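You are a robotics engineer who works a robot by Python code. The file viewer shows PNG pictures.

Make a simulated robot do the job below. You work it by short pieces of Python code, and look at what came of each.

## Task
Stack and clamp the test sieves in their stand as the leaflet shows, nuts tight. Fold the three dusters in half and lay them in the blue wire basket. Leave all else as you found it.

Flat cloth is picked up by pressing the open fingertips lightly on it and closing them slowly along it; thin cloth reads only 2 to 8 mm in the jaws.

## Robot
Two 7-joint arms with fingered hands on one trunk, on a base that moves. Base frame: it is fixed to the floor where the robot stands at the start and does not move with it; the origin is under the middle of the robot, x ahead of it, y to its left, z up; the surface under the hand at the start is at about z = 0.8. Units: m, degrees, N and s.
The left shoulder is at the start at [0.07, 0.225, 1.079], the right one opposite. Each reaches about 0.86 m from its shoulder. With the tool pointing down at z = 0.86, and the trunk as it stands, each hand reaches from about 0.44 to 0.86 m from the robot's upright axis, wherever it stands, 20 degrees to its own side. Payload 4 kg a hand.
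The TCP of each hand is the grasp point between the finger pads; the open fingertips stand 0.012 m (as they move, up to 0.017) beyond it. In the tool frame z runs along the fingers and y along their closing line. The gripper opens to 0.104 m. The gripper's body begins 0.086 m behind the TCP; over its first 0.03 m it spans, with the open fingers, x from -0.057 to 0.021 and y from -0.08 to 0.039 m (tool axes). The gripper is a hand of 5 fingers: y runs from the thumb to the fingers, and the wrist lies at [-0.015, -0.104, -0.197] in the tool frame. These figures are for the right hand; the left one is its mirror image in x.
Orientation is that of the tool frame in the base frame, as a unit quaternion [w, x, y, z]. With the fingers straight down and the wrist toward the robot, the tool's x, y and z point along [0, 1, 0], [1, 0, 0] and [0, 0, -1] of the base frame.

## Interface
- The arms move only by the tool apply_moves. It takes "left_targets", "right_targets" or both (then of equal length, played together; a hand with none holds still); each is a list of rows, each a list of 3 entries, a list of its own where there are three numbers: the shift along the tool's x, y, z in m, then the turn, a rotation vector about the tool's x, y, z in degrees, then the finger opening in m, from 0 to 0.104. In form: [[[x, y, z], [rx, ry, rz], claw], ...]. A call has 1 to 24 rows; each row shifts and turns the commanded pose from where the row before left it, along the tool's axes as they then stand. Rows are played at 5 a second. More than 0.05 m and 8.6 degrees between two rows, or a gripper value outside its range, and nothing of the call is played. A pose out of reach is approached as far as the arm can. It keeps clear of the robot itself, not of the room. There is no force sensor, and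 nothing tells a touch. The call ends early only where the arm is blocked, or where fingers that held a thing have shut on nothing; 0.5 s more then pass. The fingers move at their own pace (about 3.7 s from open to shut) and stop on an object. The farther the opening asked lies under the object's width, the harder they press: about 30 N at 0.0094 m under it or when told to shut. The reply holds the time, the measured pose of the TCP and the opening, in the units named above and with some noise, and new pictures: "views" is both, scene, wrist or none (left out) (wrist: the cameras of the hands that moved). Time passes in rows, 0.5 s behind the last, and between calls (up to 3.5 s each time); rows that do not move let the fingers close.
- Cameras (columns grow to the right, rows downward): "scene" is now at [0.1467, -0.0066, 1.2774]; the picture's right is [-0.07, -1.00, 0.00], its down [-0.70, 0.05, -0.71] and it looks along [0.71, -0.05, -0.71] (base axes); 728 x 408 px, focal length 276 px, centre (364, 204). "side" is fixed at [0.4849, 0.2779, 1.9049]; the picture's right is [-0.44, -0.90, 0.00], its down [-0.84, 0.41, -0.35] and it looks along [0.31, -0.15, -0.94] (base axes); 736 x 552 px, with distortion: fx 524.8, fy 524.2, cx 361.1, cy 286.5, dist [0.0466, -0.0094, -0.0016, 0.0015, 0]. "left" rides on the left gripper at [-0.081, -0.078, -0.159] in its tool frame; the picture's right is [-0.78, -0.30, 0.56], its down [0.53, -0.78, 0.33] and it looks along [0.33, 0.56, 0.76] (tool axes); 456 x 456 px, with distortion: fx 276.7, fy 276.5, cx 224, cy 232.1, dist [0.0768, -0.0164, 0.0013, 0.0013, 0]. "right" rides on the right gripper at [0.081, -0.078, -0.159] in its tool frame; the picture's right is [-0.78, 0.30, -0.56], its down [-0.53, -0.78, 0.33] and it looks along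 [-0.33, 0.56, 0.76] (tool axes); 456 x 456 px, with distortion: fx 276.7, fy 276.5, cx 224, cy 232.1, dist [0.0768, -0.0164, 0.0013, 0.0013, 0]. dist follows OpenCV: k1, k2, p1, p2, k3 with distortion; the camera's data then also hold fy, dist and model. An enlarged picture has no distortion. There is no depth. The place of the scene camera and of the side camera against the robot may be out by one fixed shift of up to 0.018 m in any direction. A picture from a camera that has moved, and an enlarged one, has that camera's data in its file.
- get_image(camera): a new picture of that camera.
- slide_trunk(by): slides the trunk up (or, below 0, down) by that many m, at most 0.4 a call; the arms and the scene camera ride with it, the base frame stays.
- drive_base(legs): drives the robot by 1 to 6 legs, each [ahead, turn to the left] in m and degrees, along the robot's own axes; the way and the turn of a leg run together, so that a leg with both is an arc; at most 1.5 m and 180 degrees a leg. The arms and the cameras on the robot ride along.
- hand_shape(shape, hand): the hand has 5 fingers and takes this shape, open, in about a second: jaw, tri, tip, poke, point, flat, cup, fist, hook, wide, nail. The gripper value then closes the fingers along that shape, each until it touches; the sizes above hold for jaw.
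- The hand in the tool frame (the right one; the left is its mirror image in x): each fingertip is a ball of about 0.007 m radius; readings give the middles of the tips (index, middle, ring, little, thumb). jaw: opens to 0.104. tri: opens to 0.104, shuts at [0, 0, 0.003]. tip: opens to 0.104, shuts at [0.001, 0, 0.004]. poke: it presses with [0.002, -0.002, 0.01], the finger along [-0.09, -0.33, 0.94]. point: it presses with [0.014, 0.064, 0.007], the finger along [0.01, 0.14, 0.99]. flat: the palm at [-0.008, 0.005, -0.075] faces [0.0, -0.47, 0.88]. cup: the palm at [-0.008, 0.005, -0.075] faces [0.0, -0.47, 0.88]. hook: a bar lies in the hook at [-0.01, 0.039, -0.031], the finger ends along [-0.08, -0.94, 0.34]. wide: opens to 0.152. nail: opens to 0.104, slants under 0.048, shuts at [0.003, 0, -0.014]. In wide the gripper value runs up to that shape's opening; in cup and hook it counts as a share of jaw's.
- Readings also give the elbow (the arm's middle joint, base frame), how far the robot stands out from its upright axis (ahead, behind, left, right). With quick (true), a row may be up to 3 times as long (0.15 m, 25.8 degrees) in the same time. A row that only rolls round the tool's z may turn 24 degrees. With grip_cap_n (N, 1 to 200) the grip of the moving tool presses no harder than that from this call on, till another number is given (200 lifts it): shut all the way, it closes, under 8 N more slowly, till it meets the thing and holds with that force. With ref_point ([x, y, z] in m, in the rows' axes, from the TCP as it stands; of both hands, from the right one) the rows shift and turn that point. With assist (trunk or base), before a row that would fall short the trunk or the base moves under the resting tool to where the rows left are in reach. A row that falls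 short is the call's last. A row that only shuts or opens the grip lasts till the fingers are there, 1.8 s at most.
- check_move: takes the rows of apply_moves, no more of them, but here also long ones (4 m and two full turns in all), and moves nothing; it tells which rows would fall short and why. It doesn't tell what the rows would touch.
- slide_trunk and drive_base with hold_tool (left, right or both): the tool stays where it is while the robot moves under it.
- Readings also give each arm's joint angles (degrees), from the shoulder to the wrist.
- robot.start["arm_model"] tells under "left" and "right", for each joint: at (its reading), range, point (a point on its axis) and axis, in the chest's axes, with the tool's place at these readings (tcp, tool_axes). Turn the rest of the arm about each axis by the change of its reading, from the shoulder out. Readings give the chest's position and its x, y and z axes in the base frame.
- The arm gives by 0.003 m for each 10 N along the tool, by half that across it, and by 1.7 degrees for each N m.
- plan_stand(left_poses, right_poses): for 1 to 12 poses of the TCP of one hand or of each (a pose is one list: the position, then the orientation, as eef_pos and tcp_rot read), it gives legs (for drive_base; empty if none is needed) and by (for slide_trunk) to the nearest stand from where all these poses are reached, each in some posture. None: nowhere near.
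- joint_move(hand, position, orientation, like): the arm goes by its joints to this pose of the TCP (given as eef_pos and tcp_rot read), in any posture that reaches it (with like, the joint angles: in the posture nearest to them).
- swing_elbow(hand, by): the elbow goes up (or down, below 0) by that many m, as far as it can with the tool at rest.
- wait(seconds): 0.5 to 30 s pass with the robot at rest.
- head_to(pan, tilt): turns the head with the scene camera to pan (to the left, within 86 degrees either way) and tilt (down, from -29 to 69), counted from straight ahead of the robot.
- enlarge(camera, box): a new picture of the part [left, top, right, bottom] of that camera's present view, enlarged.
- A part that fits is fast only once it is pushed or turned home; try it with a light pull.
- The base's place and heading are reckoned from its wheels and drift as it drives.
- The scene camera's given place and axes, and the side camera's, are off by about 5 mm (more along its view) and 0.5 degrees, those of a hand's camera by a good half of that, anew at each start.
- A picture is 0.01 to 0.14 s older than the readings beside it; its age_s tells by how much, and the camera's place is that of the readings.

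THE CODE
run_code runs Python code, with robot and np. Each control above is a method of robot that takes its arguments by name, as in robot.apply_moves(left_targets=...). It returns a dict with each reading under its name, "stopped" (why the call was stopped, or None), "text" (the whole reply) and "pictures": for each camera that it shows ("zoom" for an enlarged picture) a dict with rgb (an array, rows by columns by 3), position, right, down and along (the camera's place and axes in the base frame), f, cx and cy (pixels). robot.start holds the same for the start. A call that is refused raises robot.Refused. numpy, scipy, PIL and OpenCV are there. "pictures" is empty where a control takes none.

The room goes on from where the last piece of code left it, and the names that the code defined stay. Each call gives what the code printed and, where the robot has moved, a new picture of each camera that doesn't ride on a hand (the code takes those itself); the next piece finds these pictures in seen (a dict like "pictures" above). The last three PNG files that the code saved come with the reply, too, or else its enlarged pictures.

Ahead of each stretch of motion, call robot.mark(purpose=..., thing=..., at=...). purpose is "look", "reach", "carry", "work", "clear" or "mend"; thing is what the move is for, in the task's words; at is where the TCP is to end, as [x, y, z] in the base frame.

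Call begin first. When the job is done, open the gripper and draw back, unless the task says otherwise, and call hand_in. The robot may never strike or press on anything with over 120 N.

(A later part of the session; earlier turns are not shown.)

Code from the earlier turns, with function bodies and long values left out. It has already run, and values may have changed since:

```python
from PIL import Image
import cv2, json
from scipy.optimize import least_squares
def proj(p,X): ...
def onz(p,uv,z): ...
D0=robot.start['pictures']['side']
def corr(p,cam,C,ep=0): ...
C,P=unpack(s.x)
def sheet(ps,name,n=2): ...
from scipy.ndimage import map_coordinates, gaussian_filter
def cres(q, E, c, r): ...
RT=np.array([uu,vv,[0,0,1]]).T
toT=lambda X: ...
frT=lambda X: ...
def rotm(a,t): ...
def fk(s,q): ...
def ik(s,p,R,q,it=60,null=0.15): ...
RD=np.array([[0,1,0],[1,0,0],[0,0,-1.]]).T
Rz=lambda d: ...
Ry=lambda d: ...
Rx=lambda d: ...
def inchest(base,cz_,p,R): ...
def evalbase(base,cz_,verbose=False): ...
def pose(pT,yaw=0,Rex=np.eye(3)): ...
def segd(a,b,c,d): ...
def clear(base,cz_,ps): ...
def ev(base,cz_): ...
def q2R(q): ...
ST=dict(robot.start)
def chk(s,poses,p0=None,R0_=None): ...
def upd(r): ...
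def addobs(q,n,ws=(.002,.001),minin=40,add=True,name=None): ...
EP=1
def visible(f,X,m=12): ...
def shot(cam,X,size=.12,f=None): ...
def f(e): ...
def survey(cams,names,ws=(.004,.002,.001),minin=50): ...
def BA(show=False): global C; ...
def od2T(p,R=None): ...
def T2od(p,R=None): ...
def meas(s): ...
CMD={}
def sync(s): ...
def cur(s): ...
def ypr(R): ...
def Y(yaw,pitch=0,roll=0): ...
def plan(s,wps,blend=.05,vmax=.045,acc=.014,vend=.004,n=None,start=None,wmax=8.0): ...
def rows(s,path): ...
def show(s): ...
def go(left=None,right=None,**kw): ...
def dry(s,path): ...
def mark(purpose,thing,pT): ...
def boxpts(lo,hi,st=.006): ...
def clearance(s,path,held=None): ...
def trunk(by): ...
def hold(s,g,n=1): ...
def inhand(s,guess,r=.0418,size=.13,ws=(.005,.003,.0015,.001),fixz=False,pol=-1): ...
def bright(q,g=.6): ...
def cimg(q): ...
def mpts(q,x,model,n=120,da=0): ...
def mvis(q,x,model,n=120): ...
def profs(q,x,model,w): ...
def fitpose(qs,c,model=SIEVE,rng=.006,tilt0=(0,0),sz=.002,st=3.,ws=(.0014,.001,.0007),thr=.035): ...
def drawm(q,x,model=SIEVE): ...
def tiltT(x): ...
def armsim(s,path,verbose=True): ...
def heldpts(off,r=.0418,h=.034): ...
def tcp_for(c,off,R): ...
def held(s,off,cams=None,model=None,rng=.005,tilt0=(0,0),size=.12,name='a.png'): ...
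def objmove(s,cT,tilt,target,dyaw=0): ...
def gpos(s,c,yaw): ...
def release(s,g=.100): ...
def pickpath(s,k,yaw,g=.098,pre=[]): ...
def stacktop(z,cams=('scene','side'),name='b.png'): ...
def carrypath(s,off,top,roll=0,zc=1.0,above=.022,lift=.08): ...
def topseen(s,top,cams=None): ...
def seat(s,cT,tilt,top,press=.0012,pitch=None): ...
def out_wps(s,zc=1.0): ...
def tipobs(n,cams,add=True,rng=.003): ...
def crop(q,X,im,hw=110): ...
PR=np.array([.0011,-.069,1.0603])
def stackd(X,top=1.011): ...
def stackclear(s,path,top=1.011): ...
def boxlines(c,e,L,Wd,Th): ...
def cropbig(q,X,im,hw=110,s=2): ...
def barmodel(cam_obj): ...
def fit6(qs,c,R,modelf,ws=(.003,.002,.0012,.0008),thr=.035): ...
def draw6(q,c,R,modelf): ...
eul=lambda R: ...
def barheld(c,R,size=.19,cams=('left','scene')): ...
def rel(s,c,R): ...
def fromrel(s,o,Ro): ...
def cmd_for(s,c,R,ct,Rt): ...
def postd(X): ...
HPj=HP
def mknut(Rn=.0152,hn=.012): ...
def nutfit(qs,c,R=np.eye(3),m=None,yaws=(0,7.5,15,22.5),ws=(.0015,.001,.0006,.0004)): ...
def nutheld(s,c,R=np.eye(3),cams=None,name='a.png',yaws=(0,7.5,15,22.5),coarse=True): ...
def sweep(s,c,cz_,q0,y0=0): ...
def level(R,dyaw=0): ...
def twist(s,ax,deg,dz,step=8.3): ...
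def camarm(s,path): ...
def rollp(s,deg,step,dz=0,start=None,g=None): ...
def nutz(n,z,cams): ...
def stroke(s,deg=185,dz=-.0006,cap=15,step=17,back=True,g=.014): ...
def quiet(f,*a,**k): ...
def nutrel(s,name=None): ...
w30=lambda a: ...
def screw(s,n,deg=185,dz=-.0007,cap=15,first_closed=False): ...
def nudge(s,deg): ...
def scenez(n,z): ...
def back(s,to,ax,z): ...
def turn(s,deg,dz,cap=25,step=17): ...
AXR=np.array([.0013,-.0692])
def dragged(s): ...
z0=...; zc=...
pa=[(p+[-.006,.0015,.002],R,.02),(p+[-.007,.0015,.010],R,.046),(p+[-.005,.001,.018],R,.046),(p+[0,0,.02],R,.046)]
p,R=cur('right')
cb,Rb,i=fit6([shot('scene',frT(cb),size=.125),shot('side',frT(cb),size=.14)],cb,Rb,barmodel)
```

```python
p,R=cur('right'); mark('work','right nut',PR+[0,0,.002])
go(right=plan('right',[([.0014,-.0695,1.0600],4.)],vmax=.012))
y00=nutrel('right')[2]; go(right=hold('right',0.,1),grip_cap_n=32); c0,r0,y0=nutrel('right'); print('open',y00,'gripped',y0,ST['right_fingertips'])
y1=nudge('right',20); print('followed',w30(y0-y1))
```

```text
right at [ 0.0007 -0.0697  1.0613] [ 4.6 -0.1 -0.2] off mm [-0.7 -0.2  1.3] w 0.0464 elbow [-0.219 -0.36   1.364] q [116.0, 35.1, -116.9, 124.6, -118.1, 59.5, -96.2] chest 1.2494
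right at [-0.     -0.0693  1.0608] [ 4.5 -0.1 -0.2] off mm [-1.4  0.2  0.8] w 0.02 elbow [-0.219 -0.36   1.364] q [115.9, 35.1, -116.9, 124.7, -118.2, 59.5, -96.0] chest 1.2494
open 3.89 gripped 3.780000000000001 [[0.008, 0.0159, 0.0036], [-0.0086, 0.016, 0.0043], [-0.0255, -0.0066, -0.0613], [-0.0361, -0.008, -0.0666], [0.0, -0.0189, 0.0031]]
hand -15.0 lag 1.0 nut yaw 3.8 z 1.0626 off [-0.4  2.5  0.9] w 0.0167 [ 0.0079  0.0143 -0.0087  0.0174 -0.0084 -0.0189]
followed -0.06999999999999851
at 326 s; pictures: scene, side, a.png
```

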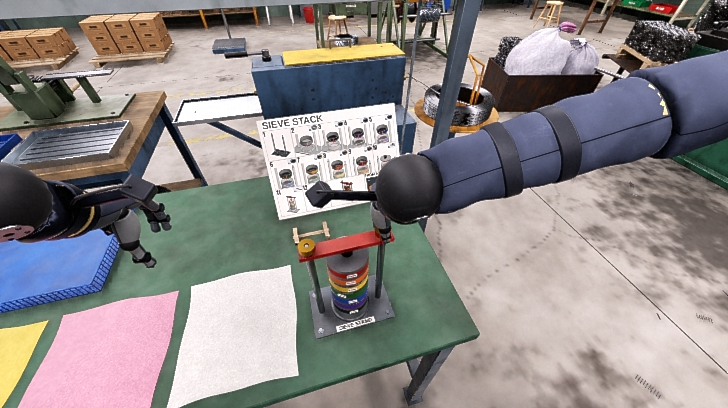

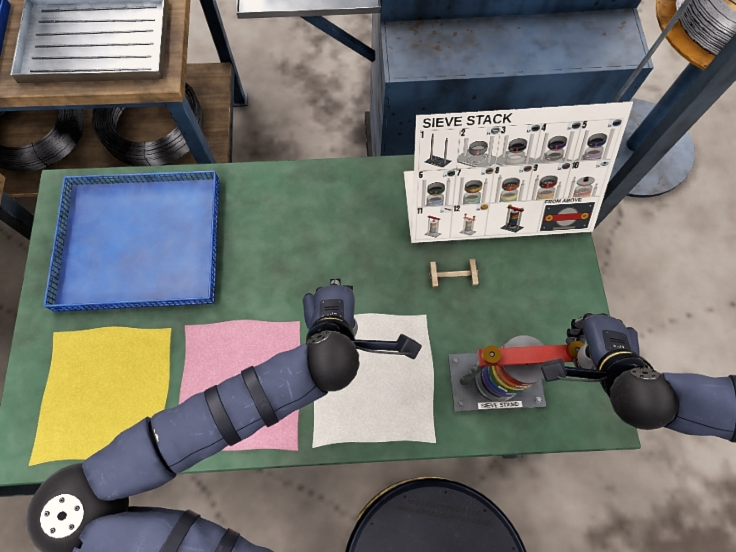

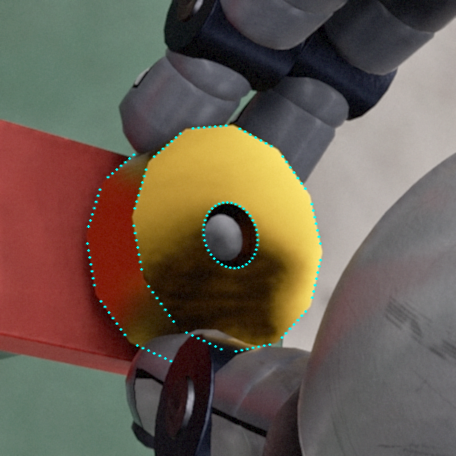

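```python
p,R=cur('right'); mark('clear','right nut',p+[0,0,.06]); go(right=hold('right',.048,1))
go(right=plan('right',[(p+[0,0,.055],None,.05)],vmax=.025))
print('nuts',scenez('R',1.062),scenez('L',1.062))
def sidefull():
    q=corr(robot.get_image(camera='side')['pictures']['side'],'side',C); return q
qb=shot('side',frT([.365,.78,.81]),size=.42); qc=shot('side',frT([.02,.55,.797]),size=.66)
sheet([qb],'a.png'); sheet([qc],'b.png')
```

```text
right at [ 0.0007 -0.0695  1.0615] [-15.4  -0.3   0. ] off mm [-0.7  0.   1.5] w 0.0484 elbow [-0.195 -0.331  1.371] q [115.8, 28.5, -115.5, 123.7, -116.4, 73.2, -75.2] chest 1.2493
right at [ 0.0008 -0.07    1.1162] [-15.5  -0.3   0. ] off mm [-0.6 -0.5  1.2] w 0.0502 elbow [-0.214 -0.334  1.4  ] q [122.0, 29.9, -111.6, 122.5, -107.2, 74.6, -81.0] chest 1.2493
nuts (1.0619, np.float64(3.7), [(116, 117)]) (1.0621, np.float64(24.6), [(150, 150)])
at 329 s; pictures: scene, side, a.png, b.png
```

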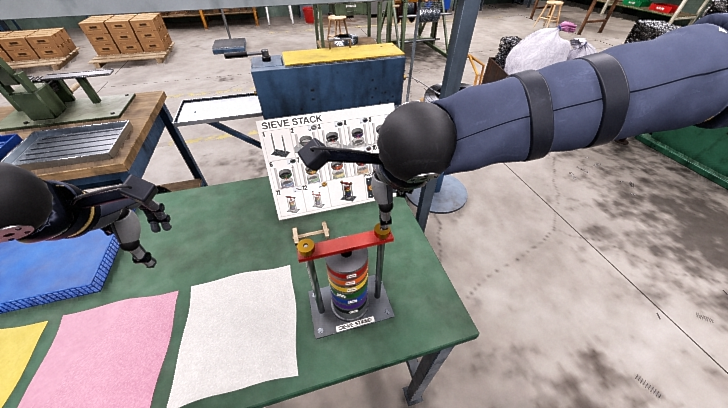

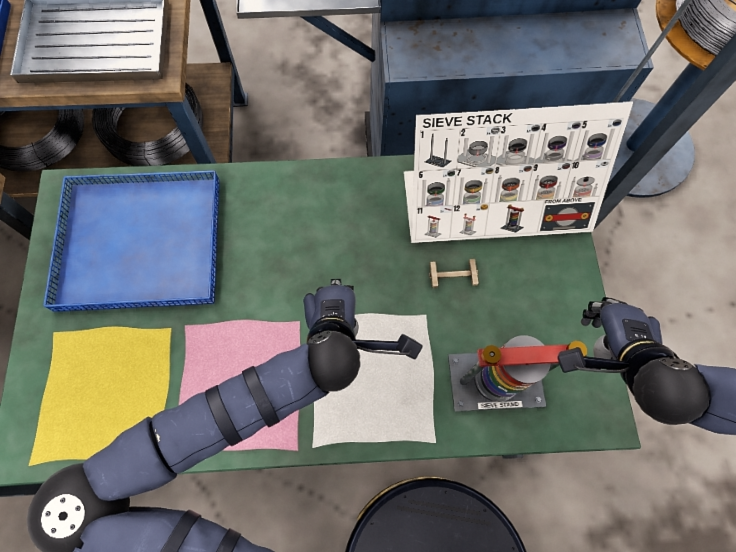

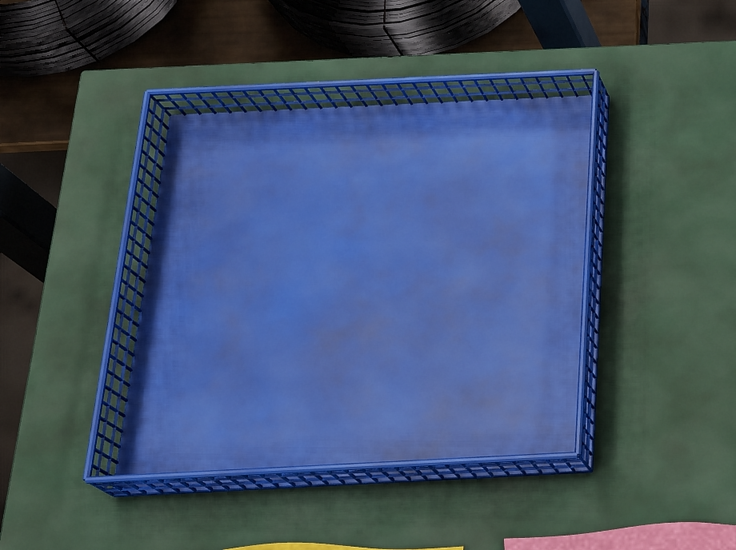

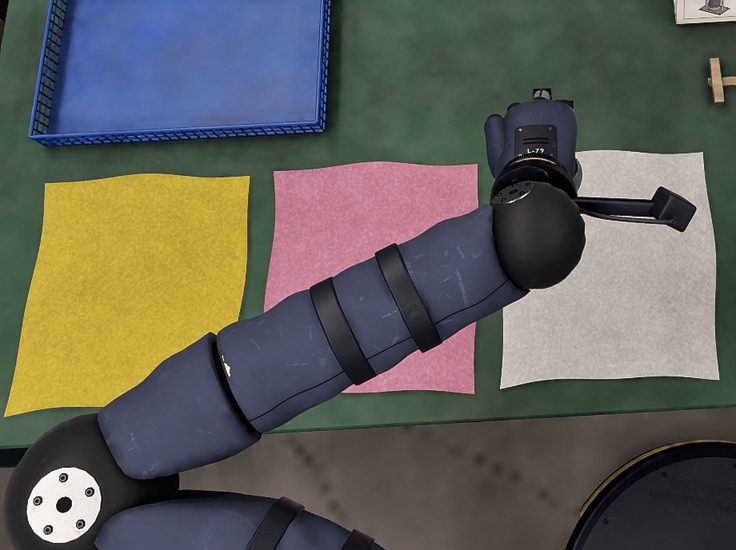

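```python
Dc=corr(D0,'side',C)
def clothmask(q,name):
    a=np.asarray(q['rgb']).astype(np.uint8); hsv=cv2.cvtColor(cv2.GaussianBlur(a,(3,3),0),cv2.COLOR_RGB2HSV).astype(int); H,S,V=hsv[...,0],hsv[...,1],hsv[...,2]
    m={'yellow':(H>18)&(H<36)&(S>110)&(V>110),'pink':((H>155)|(H<4))&(S>45)&(S<170)&(V>130),'white':(S<40)&(V>150)}[name]
    return cv2.morphologyEx(m.astype(np.uint8),cv2.MORPH_OPEN,np.ones((3,3),np.uint8))
def outline(q,name,seedT,z=.798):
    m=clothmask(q,name); n,lab=cv2.connectedComponents(m); u=proj(q,frT(seedT))[0].astype(int); k=lab[u[1],u[0]]
    cs,_=cv2.findContours((lab==k).astype(np.uint8),cv2.RETR_EXTERNAL,cv2.CHAIN_APPROX_NONE); c=max(cs,key=len)[:,0]+.5
    return toT(onz(q,c,z))[:,:2]
def corners(o):
    return {k:o[np.argmax(o@np.array(d))] for k,d in dict(NR=(-1,-1),NL=(-1,1),FR=(1,-1),FL=(1,1)).items()}
CL={}
for n,v in(('white',.26),('pink',.54),('yellow',.83)):
    o=outline(Dc,n,[.08,v,.798]); CL[n]=corners(o); c=CL[n]; um=np.mean([c[k][0] for k in c]); mid=o[abs(o[:,0]-um)<.01]
    print(n,{k:x.round(3) for k,x in c.items()},'mid u',um.round(4),'v at mid',mid[:,1].min().round(3),mid[:,1].max().round(3))
    for vv_ in(c['NR'][1]+.03,c['NL'][1]-.03):
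        s_=o[abs(o[:,1]-vv_)<.004]; print('   at v',vv_.round(3),'u',s_[:,0].min().round(4),s_[:,0].max().round(4))
for k,uv,z in[('FR bottom',(591,472),.796),('FL bottom',(113,497),.796),('BR bottom',(609,96),.796),('floor BL',(172,115),.799),('floor BR',(591,96),.799)]: print(k,toT(onz(qb,uv,z)))
for z in(.827,.835,.84): print(z,[toT(onz(qb,uv,z))[:2].round(3) for uv in((581,457),(84,482),(598,70),(146,91))])
```

```text
white {'NR': array([-0.119,  0.141]), 'NL': array([-0.116,  0.391]), 'FR': array([0.152, 0.135]), 'FL': array([0.154, 0.383])} mid u 0.0177 v at mid 0.13 0.386
   at v 0.171 u -0.0944 0.1522
   at v 0.361 u -0.1121 0.155
pink {'NR': array([-0.116,  0.421]), 'NL': array([-0.114,  0.667]), 'FR': array([0.149, 0.416]), 'FL': array([0.155, 0.659])} mid u 0.0182 v at mid 0.411 0.664
   at v 0.451 u -0.115 0.1506
   at v 0.637 u -0.1101 0.1535
yellow {'NR': array([-0.118,  0.701]), 'NL': array([-0.115,  0.947]), 'FR': array([0.15 , 0.697]), 'FL': array([0.152, 0.941])} mid u 0.0171 v at mid 0.69 0.944
   at v 0.731 u -0.1178 0.1494
   at v 0.917 u -0.1118 0.1528
FR bottom [0.2038 0.6051 0.796 ]
FL bottom [0.2027 0.9518 0.796 ]
BR bottom [0.5211 0.6046 0.796 ]
floor BL [0.5196 0.9496 0.799 ]
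floor BR [0.5199 0.6181 0.799 ]
0.827 [array([0.205, 0.604]), array([0.204, 0.956]), array([0.526, 0.606]), array([0.525, 0.956])]
0.835 [array([0.202, 0.602]), array([0.202, 0.951]), array([0.52 , 0.603]), array([0.519, 0.951])]
0.84 [array([0.2  , 0.601]), array([0.2  , 0.948]), array([0.517, 0.602]), array([0.516, 0.948])]
at 329 s; pictures: none, as the robot has not moved
```

```python
CV={'white':.258,'pink':.538,'yellow':.817}; BV=.7775
def HP_(s,yaw,pitch=0): return Ry(-pitch)@Rz(yaw if s=='right' else -yaw)@RD   # pitch>0: fingers point forward
print(HP_('left',0,25)[:,2])
def ctargets(s,yaw=10,us=.43,ue=.30,pit=22):
    sg=1 if s=='left' else -1; T=[]
    for n,c in CV.items(): T+=[(n,[.018,c+sg*.1,.808],HP_(s,yaw)),(n+'up',[.06,c+sg*.1+.03,.97],HP_(s,yaw))]
    return T+[('start',[us,BV+sg*.1,.94],HP_(s,yaw,pit)),('end',[ue,BV+sg*.1,.815],HP_(s,yaw,pit))]
Q0={'left':np.radians([90,45,-90,100,60,-70,60]),'right':np.radians([85,45,-90,100,-120,65,-120]),'rightF':np.radians([85,45,-90,100,60,-65,60])}
def evc(base,cz_,flip=False,verbose=False,**kw):
    out=[]
    for s in('left','right'):
        for n,p,R in ctargets(s,**kw):
            q,e,mg,ps=ik(s,*inchest(base,cz_,p,R),Q0[s+('F' if flip and s=='right' else '')],it=50)
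            W=ps@Rz(base[2]).T+[base[0],base[1],cz_]; fa=W[3]+(W[5]-W[3])*np.linspace(0,1,12)[:,None]
            out.append((round(mg) if e<1.5e-3 else round(-e*1000),s[0]+n))
            if verbose: print(s,n,np.degrees(q).round(),round(e,4),round(mg),'elbow',W[3].round(2),'post',round(postd(fa).min()-.05,3))
    return min(out)
for cz_ in(1.08,1.17):
  for u in(-.42,-.37):
    for hd in(0,12,24):
        print(cz_,u,hd,[evc((u,v,hd),cz_) for v in(.5,.56,.62)],'| flipped',[evc((u,v,hd),cz_,True) for v in(.5,.56,.62)])
```

```text
[ 0.4226  0.     -0.9063]
1.08 -0.42 0 [(-145, 'rstart'), (-76, 'rstart'), (-32, 'rstart')] | flipped [(-145, 'rstart'), (-76, 'rstart'), (-31, 'rstart')]
1.08 -0.42 12 [(-68, 'lstart'), (-50, 'lstart'), (-144, 'lwhite')] | flipped [(-68, 'lstart'), (-50, 'lstart'), (-144, 'lwhite')]
1.08 -0.42 24 [(-142, 'lstart'), (-152, 'lwhite'), (-262, 'lwhite')] | flipped [(-142, 'lstart'), (-152, 'lwhite'), (-262, 'lwhite')]
1.08 -0.37 0 [(-121, 'rstart'), (-31, 'rstart'), (-10, 'lwhite')] | flipped [(-120, 'rstart'), (-31, 'rstart'), (-10, 'lwhite')]
1.08 -0.37 12 [(-30, 'rpink'), (-73, 'rpink'), (-138, 'lwhite')] | flipped [(-30, 'rpink'), (-73, 'rpink'), (-138, 'lwhite')]
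1.08 -0.37 24 [(-112, 'rpink'), (-165, 'rpink'), (-246, 'lwhite')] | flipped [(-111, 'rpink'), (-165, 'rpink'), (-246, 'lwhite')]
1.17 -0.42 0 [(-150, 'rstart'), (-79, 'rstart'), (-40, 'rstart')] | flipped [(-149, 'rstart'), (-80, 'rstart'), (-40, 'rstart')]
1.17 -0.42 12 [(-86, 'lstart'), (-65, 'lstart'), (-146, 'lwhite')] | flipped [(-86, 'lstart'), (-65, 'lstart'), (-146, 'lwhite')]
1.17 -0.42 24 [(-147, 'lstart'), (-143, 'lwhite'), (-260, 'lwhite')] | flipped [(-147, 'lstart'), (-143, 'lwhite'), (-260, 'lwhite')]
1.17 -0.37 0 [(-128, 'rstart'), (-66, 'rstart'), (0, 'lwhite')] | flipped [(-126, 'rstart'), (-62, 'rstart'), (0, 'lwhite')]
1.17 -0.37 12 [(1, 'rpink'), (-31, 'rpink'), (-126, 'lwhite')] | flipped [(4, 'rpinkup'), (-11, 'rpinkup'), (-126, 'lwhite')]
1.17 -0.37 24 [(-76, 'lstart'), (-109, 'lwhite'), (-225, 'lwhite')] | flipped [(-76, 'lstart'), (-109, 'lwhite'), (-225, 'lwhite')]
at 329 s; pictures: none, as the robot has not moved
```

```python
YW={'white':(25,0),'pink':(12,10),'yellow':(5,20)}
def ctargets(s,us=.40,ue=.285,pit=25,skip=()):
    sg=1 if s=='left' else -1; T=[]; k=0 if s=='left' else 1
    for n,c in CV.items():
        if n in skip: continue
        T+=[(n,[.018,c+sg*.1,.808],HP_(s,YW[n][k])),(n+'up',[.07,c+sg*.1+(.05 if n=='white' else 0),.97],HP_(s,YW[n][k]))]
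    return T+[('start',[us,BV-.01+sg*.1,.94],HP_(s,(6,16)[k],pit)),('end',[ue,BV-.01+sg*.1,.815],HP_(s,(6,16)[k],pit))]
for cz_ in(1.10,1.16):
  for u in(-.405,-.39):
    for hd in(-6,0,5):
        print(cz_,u,hd,[evc((u,v,hd),cz_) for v in(.56,.59,.62,.65)])
```

```text
1.1 -0.405 -6 [(-133, 'rstart'), (-57, 'rstart'), (6, 'lyellow'), (4, 'lyellow')]
1.1 -0.405 0 [(7, 'rstart'), (7, 'rpink'), (5, 'lwhite'), (-4, 'lwhite')]
1.1 -0.405 5 [(5, 'rpink'), (3, 'rpink'), (-4, 'lwhite'), (-72, 'lwhite')]
1.1 -0.39 -6 [(-84, 'rstart'), (4, 'rstart'), (4, 'lyellow'), (1, 'lyellow')]
1.1 -0.39 0 [(6, 'rpink'), (4, 'rpink'), (4, 'rpink'), (-7, 'lwhite')]
1.1 -0.39 5 [(2, 'rpink'), (1, 'rpink'), (-5, 'lwhite'), (-71, 'lwhite')]
1.16 -0.405 -6 [(-120, 'rstart'), (-91, 'rstart'), (3, 'rend'), (0, 'rend')]
1.16 -0.405 0 [(3, 'rstart'), (4, 'rend'), (1, 'rend'), (-7, 'rend')]
1.16 -0.405 5 [(5, 'rend'), (2, 'rend'), (-2, 'rend'), (-73, 'lwhite')]
1.16 -0.39 -6 [(-112, 'rstart'), (2, 'rstart'), (2, 'rend'), (-3, 'rend')]
1.16 -0.39 0 [(6, 'rend'), (3, 'rend'), (0, 'rend'), (-10, 'rend')]
1.16 -0.39 5 [(3, 'rpink'), (2, 'rend'), (-4, 'rend'), (-70, 'lwhite')]
at 329 s; pictures: none, as the robot has not moved
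```

```python
evc((-.40,.585,0),1.11,verbose=True); print(); evc((-.40,.585,0),1.11,True,verbose=True)
show('left'); show('right'); print(od2T(ST['chest position']))
```

```text
left white [ 74. -12. -95.  89.  38. -81.  81.] 0.0 11 elbow [-0.02  0.72  1.02] post 0.284
left whiteup [100.  -2. -90.  93.  65. -78.  75.] 0.0 21 elbow [-0.01  0.78  1.17] post 0.346
left pink [ 75.  35. -98. 131.  33. -84.  89.] 0.0 13 elbow [-0.06  0.98  1.03] post 0.541
left pinkup [102.  35. -91. 124.  65. -81.  80.] 0.0 20 elbow [-0.06  0.98  1.17] post 0.548
left yellow [ 68.  89. -91. 132.  42. -48.  57.] 0.0 12 elbow [-0.3   1.14  1.1 ] post 0.806
left yellowup [ 94.  83. -82. 125.  74. -70.  40.] 0.0 19 elbow [-0.27  1.14  1.12] post 0.811
left start [ 83.  40. -83.  65.  50. -34.  36.] 0.0 63 elbow [-0.07  1.01  1.08] post 0.782
left end [ 67.  54. -85.  92.  15. -35.  70.] 0.0 52 elbow [-0.14  1.07  1.03] post 0.765
right white [  65.   98.  -88.  123. -127.   38. -137.] 0.0 21 elbow [-0.35  0.03  1.12] post 0.047
right whiteup [  93.   87.  -82.  122. -106.   69. -142.] 0.0 22 elbow [-0.29  0.03  1.11] post 0.101
right pink [  74.   55.  -97.  137. -148.   75.  -99.] 0.0 7 elbow [-0.13  0.1   1.05] post 0.07
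right pinkup [ 101.   53.  -91.  130. -114.   78. -110.] 0.0 14 elbow [-0.12  0.11  1.15] post 0.102
right yellow [  90.   -0. -109.  107. -135.   75.  -80.] 0.0 23 elbow [-0.    0.38  1.1 ] post 0.248
right yellowup [ 106.    4.  -95.  101. -112.   76.  -97.] 0.0 27 elbow [-0.01  0.36  1.2 ] post 0.261
right start [  93.   -8. -108.   37. -126.   37. -124.] 0.0 15 elbow [-0.01  0.43  1.12] post 0.296
right end [  90.    1. -120.   72. -155.   51.  -83.] 0.0 9 elbow [-0.    0.37  1.1 ] post 0.24

left white [ 74. -12. -95.  89.  38. -81.  81.] 0.0 11 elbow [-0.02  0.72  1.02] post 0.284
left whiteup [100.  -2. -90.  93.  65. -78.  75.] 0.0 21 elbow [-0.01  0.78  1.17] post 0.346
left pink [ 75.  35. -98. 131.  33. -84.  89.] 0.0 13 elbow [-0.06  0.98  1.03] post 0.541
left pinkup [102.  35. -91. 124.  65. -81.  80.] 0.0 20 elbow [-0.06  0.98  1.17] post 0.548
left yellow [ 68.  89. -91. 132.  42. -48.  57.] 0.0 12 elbow [-0.3   1.14  1.1 ] post 0.806
left yellowup [ 94.  83. -82. 125.  74. -70.  40.] 0.0 19 elbow [-0.27  1.14  1.12] post 0.811
left start [ 83.  40. -83.  65.  50. -34.  36.] 0.0 63 elbow [-0.07  1.01  1.08] post 0.782
left end [ 67.  54. -85.  92.  15. -35.  70.] 0.0 52 elbow [-0.14  1.07  1.03] post 0.765
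right white [ 68.  98. -91. 123.  54. -38.  43.] 0.0 21 elbow [-0.35  0.03  1.12] post 0.047
right whiteup [ 92.  87. -81. 122.  74. -69.  38.] 0.0 22 elbow [-0.29  0.03  1.11] post 0.101
right pink [ 70.  55. -93. 137.  31. -76.  79.] 0.0 7 elbow [-0.14  0.1   1.04] post 0.075
right pinkup [ 99.  53. -87. 130.  66. -80.  69.] 0.0 14 elbow [-0.12  0.11  1.14] post 0.094
right yellow [ 78.   2. -98. 107.  38. -84.  90.] 0.0 25 elbow [-0.01  0.37  1.04] post 0.227
right yellowup [102.   4. -91. 101.  65. -80.  81.] 0.0 27 elbow [-0.01  0.36  1.18] post 0.249
right start [ 85.  -7. -86.  37.  38. -42.  47.] 0.0 16 elbow [-0.01  0.42  1.09] post 0.286
right end [ 71.   6. -91.  72.  12. -57.  73.] 0.0 29 elbow [-0.02  0.35  1.  ] post 0.211
left at [0.0594 0.3107 1.0822] [0.2 0.1 0.2] off mm [-0.6  0.7  2.2] w 0.0589 elbow [-0.194  0.596  1.296] q [125.3, 76.2, -122.0, 131.8, 62.8, -72.7, 71.5] chest 1.2493
right at [ 0.0008 -0.07    1.1162] [-15.5  -0.3   0. ] off mm [-0.6 -0.5  1.2] w 0.0502 elbow [-0.214 -0.334  1.4  ] q [122.0, 29.9, -111.6, 122.5, -107.2, 74.6, -81.0] chest 1.2493
[-0.4551  0.0984  1.2493]
at 329 s; pictures: none, as the robot has not moved
```

```python
HP=HPj; DEST=np.array([-.402,.585,0.])
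def basepose():
    cp,Rc=od2T(ST['chest position'],np.array(ST['chest axes']).T); return np.array([cp[0],cp[1],np.degrees(np.arctan2(Rc[1,0],Rc[0,0]))])
b=basepose(); print(b)
mark('reach','pink duster',[.018,.538,.808])
for s in('left','right'): upd(robot.hand_shape(shape='jaw',hand=s)); sync(s); CMD[s][2]=.104
pa={}
for s,sg,k in(('left',1,0),('right',-1,1)):
    relp=np.array([.045,.538+sg*.11,0])-[DEST[0],DEST[1],0]; p=Rz(b[2])@relp+[b[0],b[1],1.115]; R=Rz(b[2])@HP_(s,YW['pink'][k])
    pa[s]=plan(s,([(cur(s)[0]+[0,-.06,.033],None,.044)] if s=='left' else [])+[(p,R,.044)]); clearance(s,pa[s]); armsim(s,pa[s]); dry(s,pa[s]); print(p)
def camgap(pl,pr):
    n=max(len(pl),len(pr)); pl=pl+[pl[-1]]*(n-len(pl)); pr=pr+[pr[-1]]*(n-len(pr)); m=np.array([-1,1,1])
    HS2=[([-.015,-.06,-.14],.042),([-.015,-.104,-.197],.048),([.088,-.089,-.174],.026)]
    return min(np.linalg.norm(a[0]+a[1]@(m*c1)-b[0]-b[1]@np.array(c2))-r1-r2 for a,b in zip(pl,pr) for c1,r1 in HS2 for c2,r2 in HS2)
print('gap between the hands',camgap(pa['left'],pa['right']))
```

```text
[ -0.4551   0.0984 -11.8387]
clear hand/wrist/load mm [  51.  156. 9000.] at rows [7 8 0]
forearm clear mm 223.0 row 8 joint margin 12.0 err 0.0 lowest elbow 1.304 end q [ 121.   35. -109.  129.   71.  -69.   88.] elbow [-0.066  0.424  1.39 ]
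left 9 rows: every row is in reach
[-0.0046  0.0683  1.115 ]
clear hand/wrist/load mm [  50.  159. 9000.] at rows [1 0 0]
forearm clear mm 226.0 row 0 joint margin 10.0 err 0.0 lowest elbow 1.365 end q [ 126.   53. -115.  134. -109.   66. -104.] elbow [-0.312 -0.421  1.365]
right 5 rows: every row is in reach
[-0.0498 -0.147   1.115 ]
gap between the hands 0.029254874990762663
at 332 s; pictures: scene, side
```

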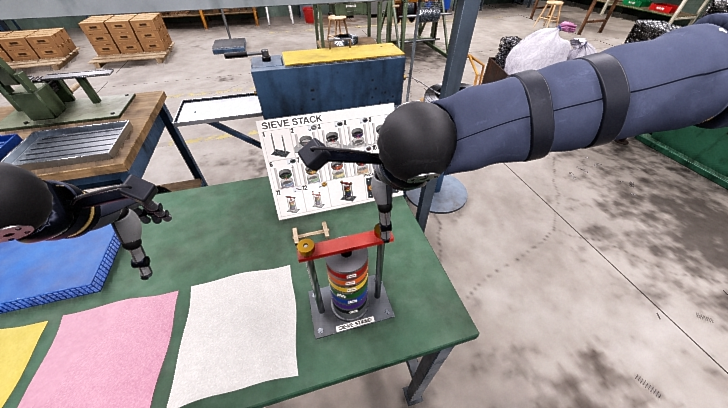

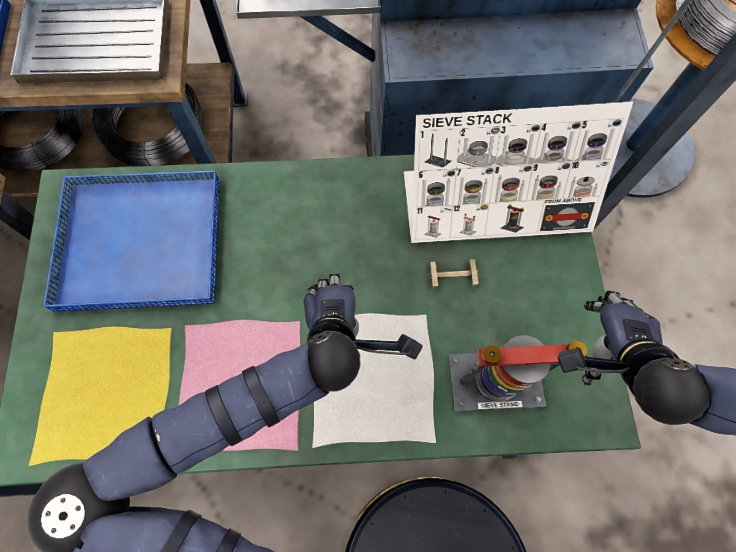

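```python
YW={'white':(26,2),'pink':(16,16),'yellow':(8,22)}
for s,sg,k in(('left',1,0),('right',-1,1)):
    relp=np.array([.045,.538+sg*.11,0])-[DEST[0],DEST[1],0]; p=Rz(b[2])@relp+[b[0],b[1],1.115]; R=Rz(b[2])@HP_(s,YW['pink'][k])
    pa[s]=plan(s,([(cur(s)[0]+[0,-.06,.033],None,.044)] if s=='left' else [])+[(p,R,.044)],n=11)
print(camgap(pa['left'],pa['right'])); go(**pa)
d=DEST[:2]-b[:2]; hd=np.degrees(np.arctan2(d[1],d[0])); print(hd,np.linalg.norm(d))
r=upd(robot.drive_base(legs=[[0,float(hd-b[2])]])); print(basepose(),ST['robot x, y, heading'],ST['stands out'])
```

```text
0.0478813908502817
left at [-0.0062  0.068   1.1145] [-28.1  -0.1   0.1] off mm [-1.6 -0.3 -0.5] w 0.043 elbow [-0.068  0.431  1.387] q [121.2, 36.2, -109.6, 129.5, 71.1, -65.9, 83.5] chest 1.2496
right at [-0.0498 -0.1465  1.1148] [3.9 0.3 0.1] off mm [-0.   0.5 -0.2] w 0.0436 elbow [-0.319 -0.427  1.358] q [124.6, 55.3, -114.7, 133.6, -107.1, 62.9, -112.0] chest 1.2496
83.77730758618029 0.4895213300985936
[-0.4552  0.0983 85.3877] [0.1507, 0.1899, 60.6] [0.51, 0.27, 0.48, 0.56]
at 341 s; pictures: scene, side
```

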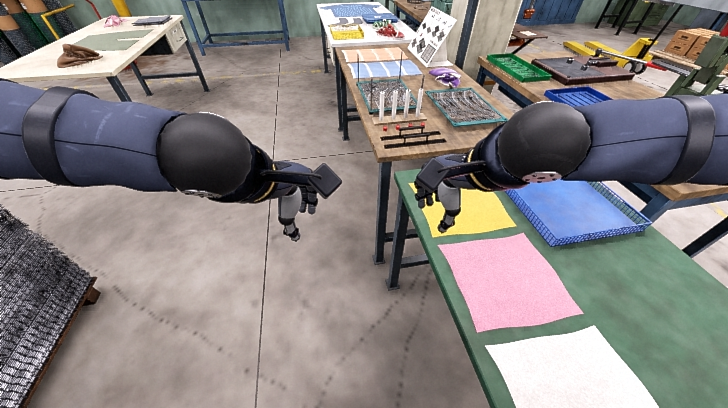

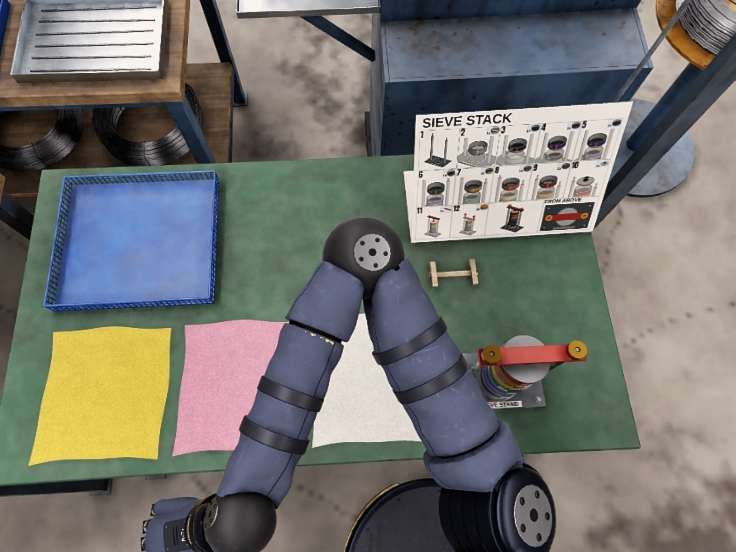

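```python
from scipy.spatial import cKDTree
def dens(o,st=.0005):
    o=np.vstack([o,o[:1]]); s=np.r_[0,np.cumsum(np.linalg.norm(np.diff(o,axis=0),axis=1))]; t=np.arange(0,s[-1],st); return np.c_[np.interp(t,s,o[:,0]),np.interp(t,s,o[:,1])]
OUT={n:gaussian_filter(outline(Dc,n,[.08,v,.798]),(1.5,0),mode='wrap') for n,v in(('white',.26),('pink',.54),('yellow',.83))}
def register(names,seeds=None,size=.5):
    global EP
    EP+=1; C['ep%d'%EP]=C['ep%d'%(EP-1)].copy(); pts_=[]
    for n in names:
        q=shot('scene',frT([.018,CV[n],.798]),size=size)
        if q is None: continue
        try: o=outline(q,n,(seeds or {}).get(n,[.018,CV[n],.798]))
        except Exception as e: print(n,e); continue
        pts_.append((n,o[::3]))
    trees={n:cKDTree(dens(OUT[n])) for n in names}; c0=np.mean([o.mean(0) for n,o in pts_],axis=0)
    def f(x): return np.concatenate([trees[n].query((o-c0)@Rz(x[2])[:2,:2].T+c0+x[:2])[0] for n,o in pts_])
    x=np.zeros(3)
    for fs in(.01,.004,.0015): x=least_squares(f,x,loss='cauchy',f_scale=fs,x_scale=[.001,.001,.2],diff_step=None).x
    r=f(x); print('shift',x,'inliers',(r<.002).mean().round(2),'median',np.median(r).round(4))
    e=C['ep%d'%EP]; cw=frT([*c0,0]); tw=RT@[x[0],x[1],0]; A=Rz(x[2]); t=A@(np.array([e[0],e[1],0])-cw)+cw+tw
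    C['ep%d'%EP]=np.array([t[0],t[1],e[2]+np.radians(x[2])])
register(['white','pink','yellow']); b=basepose(); print(b)
d=DEST[:2]-b[:2]; hd=np.degrees(np.arctan2(d[1],d[0])); print(hd,np.linalg.norm(d))
```

```text
shift [ 0.0238 -0.0188 -2.4173] inliers 0.55 median 0.0018
[-0.455   0.0986 82.9703]
83.77759305713423 0.4893049724283045
at 341 s; pictures: 955_zoom.png, 957_zoom.png
```

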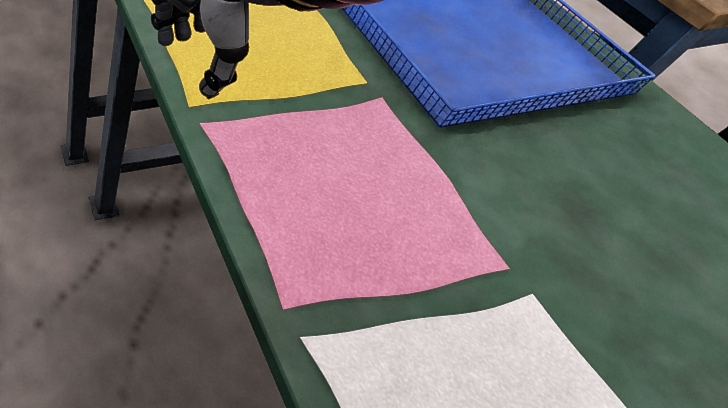

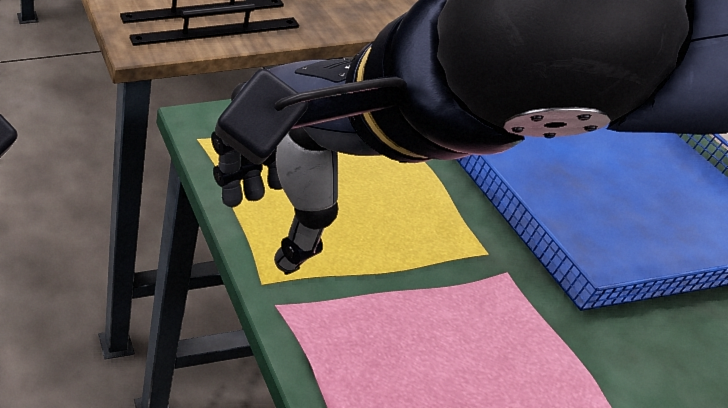

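```python
arc=2*(hd-b[2]); r=upd(robot.drive_base(legs=[[float(np.linalg.norm(d)),float(arc)],[0,float(-(b[2]+arc))]])); print(basepose())
register(['white','pink','yellow'],size=.4); print(basepose())
for s in('left','right'): sync(s); show(s)
```

```text
[-0.4027  0.5734 -4.2741]
shift [0.0006 0.0246 2.2587] inliers 0.81 median 0.0012
[-0.4039  0.5819 -2.0154]
left at [0.044  0.6291 1.1148] [-18.3  -0.    0.1] off mm [0. 0. 0.] w 0.043 elbow [-0.079  0.976  1.387] q [121.1, 36.3, -109.5, 129.4, 71.1, -66.0, 83.4] chest 1.2496
right at [0.0375 0.4103 1.114 ] [13.8  0.2 -0. ] off mm [0. 0. 0.] w 0.0436 elbow [-0.179  0.088  1.357] q [124.3, 55.3, -114.6, 133.7, -107.6, 63.0, -111.8] chest 1.2496
at 348 s; pictures: scene, side, 960_zoom.png, 962_zoom.png, 964_zoom.png
```

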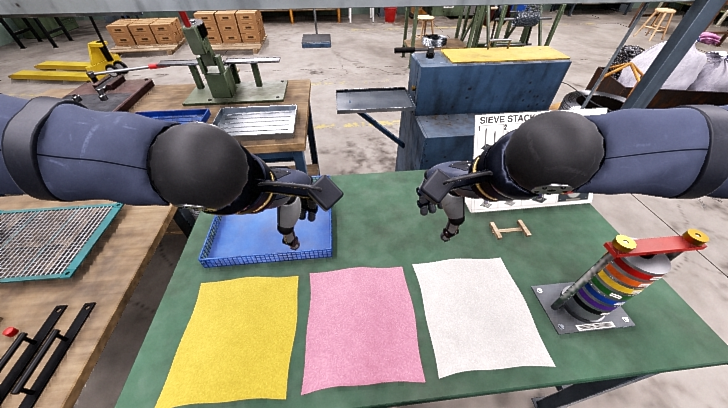

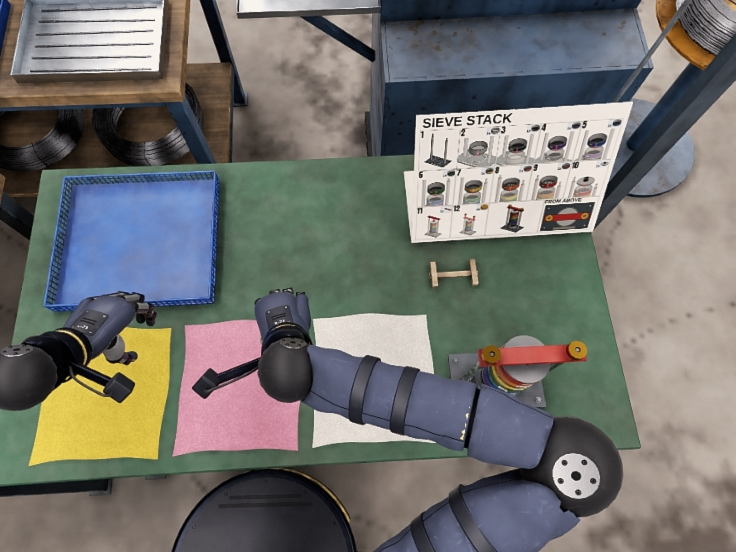

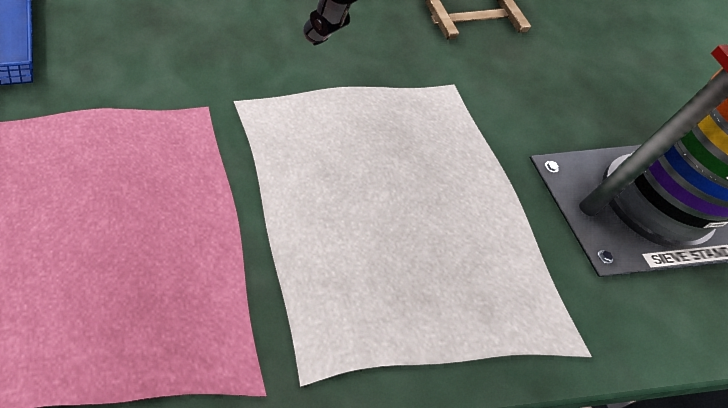

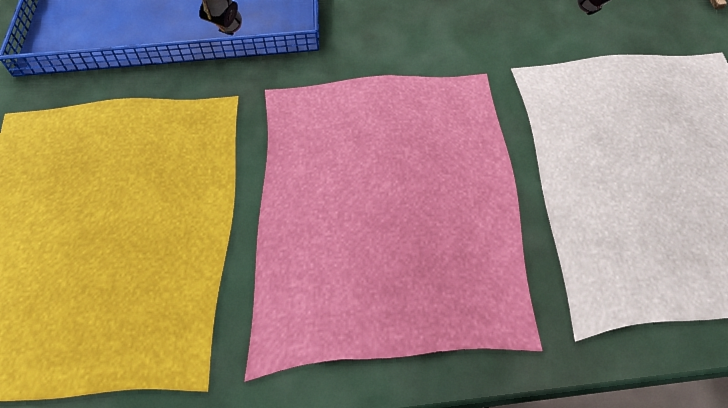

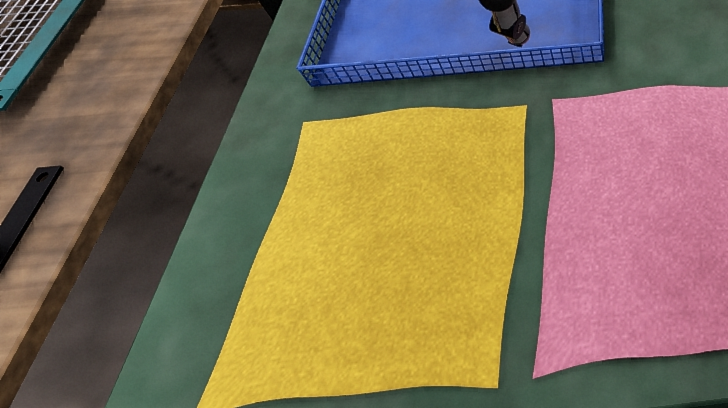

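```python
OUTS={}
for n in CV:
    q=shot('scene',frT([.018,CV[n],.798]),size=.42); o=outline(q,n,[.018,CV[n],.798]); OUTS[n]=o; c=corners(o)
    mid=o[abs(o[:,0]-.018)<.01]; print(n,{k:x.round(3).tolist() for k,x in c.items()},'v at mid',mid[:,1].min().round(3),mid[:,1].max().round(3),'area',round(cv2.contourArea(o.astype(np.float32)),4))
    for dv in(-.1,0,.1):
        s_=o[abs(o[:,1]-CV[n]-dv)<.012]; lo,hi=np.median(s_[s_[:,0]<0,0]),np.median(s_[s_[:,0]>0,0]); print('    ',dv,lo.round(4),hi.round(4),'mid',((lo+hi)/2).round(4))
trunk(-.14)
def pinchpose(s,n,z):
    sg,k=(1,0) if s=='left' else (-1,1); return np.array([UM[n][k],CV[n]+sg*.1,z]),HP_(s,YW[n][k],1.)
UM={n:(.02,.017) for n in CV}
def laypose(s,u,z,pit,v=BV-.008):
    sg,k=(1,0) if s=='left' else (-1,1); return np.array([u,v+sg*.1,z]),HP_(s,(8,22)[k],pit)
for s in('left','right'):
    p,R=pinchpose(s,'pink',.807)
    wp=[(p,R),(p+[0,0,.17],R),laypose(s,.40,.97,20),laypose(s,.40,.93,22),laypose(s,.285,.818,22)]
    pa_=plan(s,wp,blend=0); armsim(s,pa_); print(robot.check_move(**{s+'_targets':rows(s,[(a,b,.04) for a,b in wp])})['text'].split('\n')[0])
    for us in(.43,.46,.49):
        wp=[(p,R),(p+[0,0,.17],R),laypose(s,us,.95,30),laypose(s,us-.125,.82,25)]; print('   ',us,robot.check_move(**{s+'_targets':rows(s,[(a,b,.04) for a,b in wp])})['text'].split('\n')[0][:150])
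```

```text
white {'NR': [-0.12, 0.142], 'NL': [-0.116, 0.39], 'FR': [0.152, 0.134], 'FL': [0.155, 0.383]} v at mid 0.13 0.385 area 0.0668
     -0.1 -0.1173 0.1513 mid 0.017
     0 -0.1121 0.1611 mid 0.0245
     0.1 -0.111 0.1556 mid 0.0223
pink {'NR': [-0.12, 0.421], 'NL': [-0.116, 0.67], 'FR': [0.151, 0.415], 'FL': [0.156, 0.663]} v at mid 0.41 0.665 area 0.0669
     -0.1 -0.1175 0.1512 mid 0.0168
     0 -0.1124 0.1613 mid 0.0245
     0.1 -0.1117 0.1553 mid 0.0218
yellow {'NR': [-0.121, 0.701], 'NL': [-0.109, 0.95], 'FR': [0.151, 0.695], 'FL': [0.155, 0.944]} v at mid 0.69 0.946 area 0.0672
     -0.1 -0.1183 0.1516 mid 0.0167
     0 -0.1132 0.1612 mid 0.024
     0.1 -0.1117 0.1552 mid 0.0217
left at [0.0434 0.6294 0.9755] [-18.2  -0.    0.1] off mm [-0.7  0.2  0.9] w 0.043 elbow [-0.079  0.976  1.247] q [121.2, 36.3, -109.5, 129.5, 71.3, -66.0, 83.4] chest 1.1094
right at [0.0373 0.4105 0.9746] [13.8 -0.  -0.2] off mm [-0.2  0.2  0.8] w 0.0436 elbow [-0.179  0.088  1.217] q [124.5, 55.4, -114.6, 133.7, -107.5, 63.0, -111.8] chest 1.1094
forearm clear mm 544.0 row 2 joint margin 8.0 err 0.0 lowest elbow 1.086 end q [  85.   56. -109.   91.   19.  -30.   79.] elbow [-0.118  1.06   1.086]
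every row is in reach
    0.43 every row is in reach
    0.46 every row is in reach
    0.49 every row is in reach
forearm clear mm 86.0 row 4 joint margin 0.0 err 0.6595 lowest elbow 1.089 end q [ 123.  -23.  -60.    2.  -58.   84. -172.] elbow [-0.093  0.491  1.279]
right hand would fall short: row 3, 5 (row 3: the arm is stretched; short by 0.005 m and 0.0 degrees; the last pose is in reach with the trunk moved by 0.05 m; with assist the robot looks for a place from which the rows are in reach)
    0.43 right hand would fall short: row 3 (row 3: the arm is stretched; short by 0.01 m and 1.0 degrees; another posture of the arm reaches the last pose; wi
    0.46 right hand would fall short: row 3, 4 (row 3: the arm is stretched; short by 0.041 m and 2.0 degrees; another posture of the arm reaches the last pose
    0.49 right hand would fall short: row 3, 4 (row 3: the arm is stretched; short by 0.073 m and 4.0 degrees; another posture of the arm reaches the last pose
at 351 s; pictures: scene, side, 967_zoom.png, 969_zoom.png, 971_zoom.png
```

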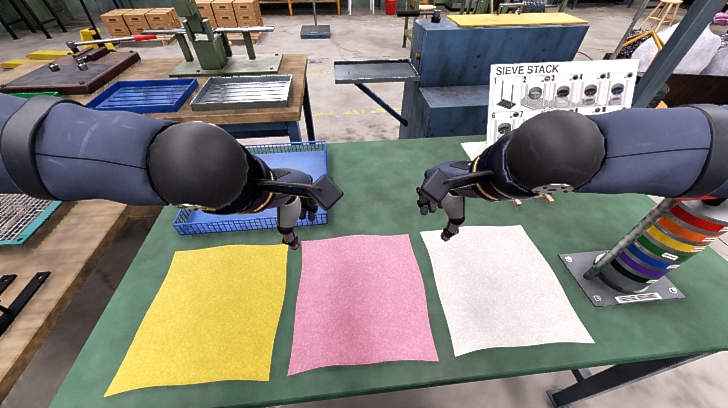

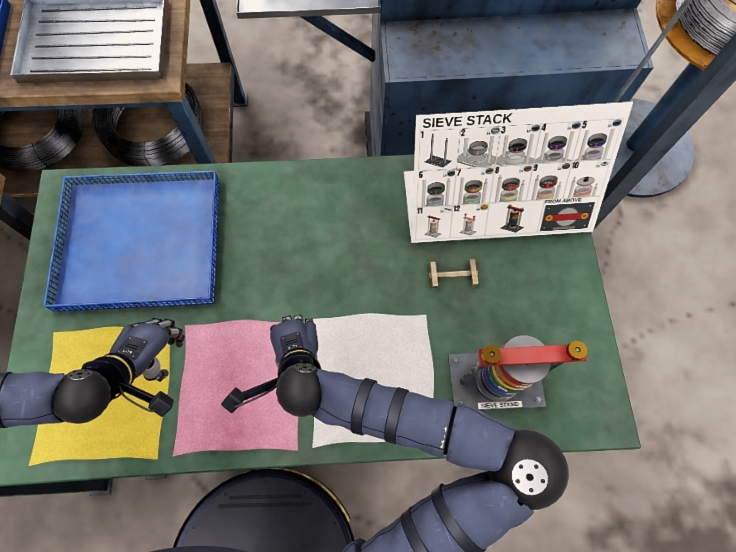

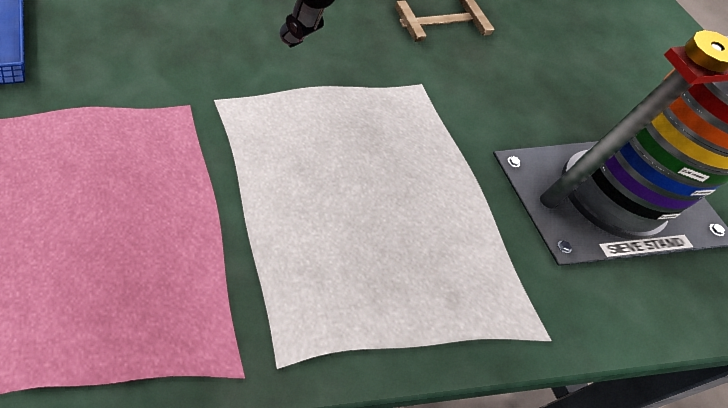

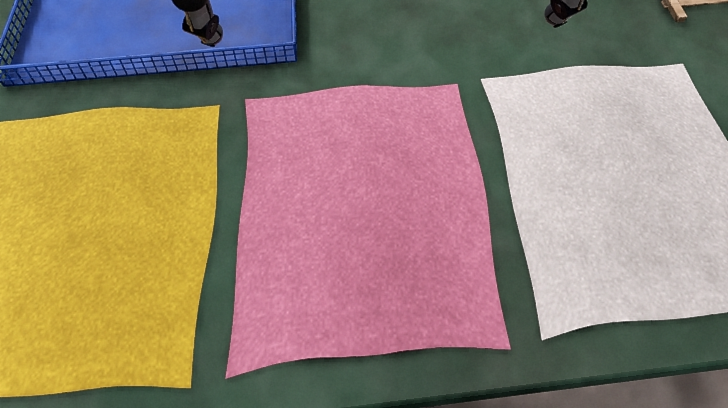

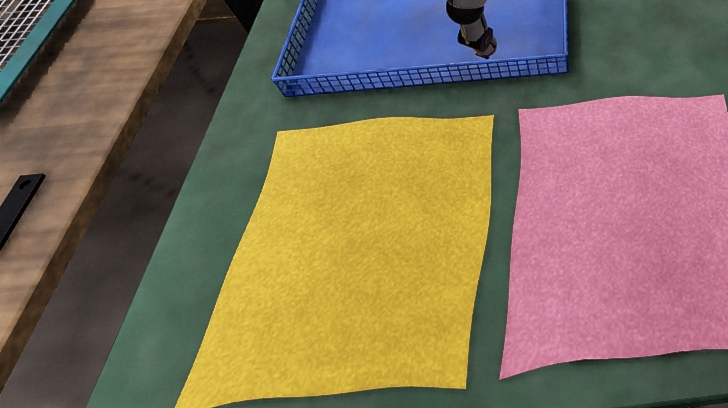

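```python
UM={n:(.021,.0175) for n in CV}
def laypose(s,u,z,pit,v=BV-.012,yaws=(8,22)):
    sg,k=(1,0) if s=='left' else (-1,1); return np.array([u,v+sg*.1,z]),HP_(s,yaws[k],pit)
s='right'; p,R=pinchpose(s,'pink',.807)
for yr in(10,16,22,28):
  for ps_,pe in((28,10),(28,18),(28,25),(35,30)):
    yw=(8,yr); wp=[(p,R),(p+[0,0,.17],R),laypose(s,.25,.985,18,yaws=yw),laypose(s,.40,.975,ps_,yaws=yw),laypose(s,.405,.93,ps_,yaws=yw),laypose(s,.34,.865,(ps_+pe)/2,yaws=yw),laypose(s,.28,.818,pe,yaws=yw)]
    print(yr,ps_,pe,robot.check_move(**{s+'_targets':rows(s,[(a,b,.04) for a,b in wp])})['text'].split('\n')[0][:130])
Image.new('RGB',(8,8)).save('a.png')
```

```text
10 28 10 right hand would fall short: row 7 (row 7: the arm would meet the other arm; short by 0.031 m and 4.0 degrees; the last pose is in
10 28 18 right hand would fall short: row 7 (row 7: the arm would meet the other arm; short by 0.06 m and 3.0 degrees; the last pose is in 
10 28 25 right hand would fall short: row 7 (row 7: the arm would meet the other arm; short by 0.074 m and 2.0 degrees; the last pose is in
10 35 30 right hand would fall short: row 6, 7 (row 6: the arm would meet the other arm; short by 0.013 m and 0.0 degrees; the last pose is
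16 28 10 every row is in reach
16 28 18 right hand would fall short: row 7 (row 7: the arm would meet the other arm; short by 0.038 m and 3.0 degrees; the last pose is in
16 28 25 right hand would fall short: row 7 (row 7: the arm would meet the other arm; short by 0.055 m and 1.0 degrees; the last pose is in
16 35 30 right hand would fall short: row 7 (row 7: the arm would meet the other arm; short by 0.063 m and 2.0 degrees; the last pose is in
22 28 10 every row is in reach
22 28 18 right hand would fall short: row 7 (row 7: the arm would meet the other arm; short by 0.013 m and 1.0 degrees; the last pose is in
22 28 25 right hand would fall short: row 7 (row 7: the arm would meet the other arm; short by 0.031 m and 1.0 degrees; the last pose is in
22 35 30 right hand would fall short: row 7 (row 7: the arm would meet the other arm; short by 0.042 m and 1.0 degrees; the last pose is in
28 28 10 every row is in reach
28 28 18 every row is in reach
28 28 25 right hand would fall short: row 7 (row 7: the arm would meet the other arm; short by 0.013 m and 0.0 degrees; the last pose is in
28 35 30 right hand would fall short: row 7 (row 7: the arm would meet the other arm; short by 0.023 m and 1.0 degrees; the last pose is in
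at 351 s; pictures: scene, side, a.png
```

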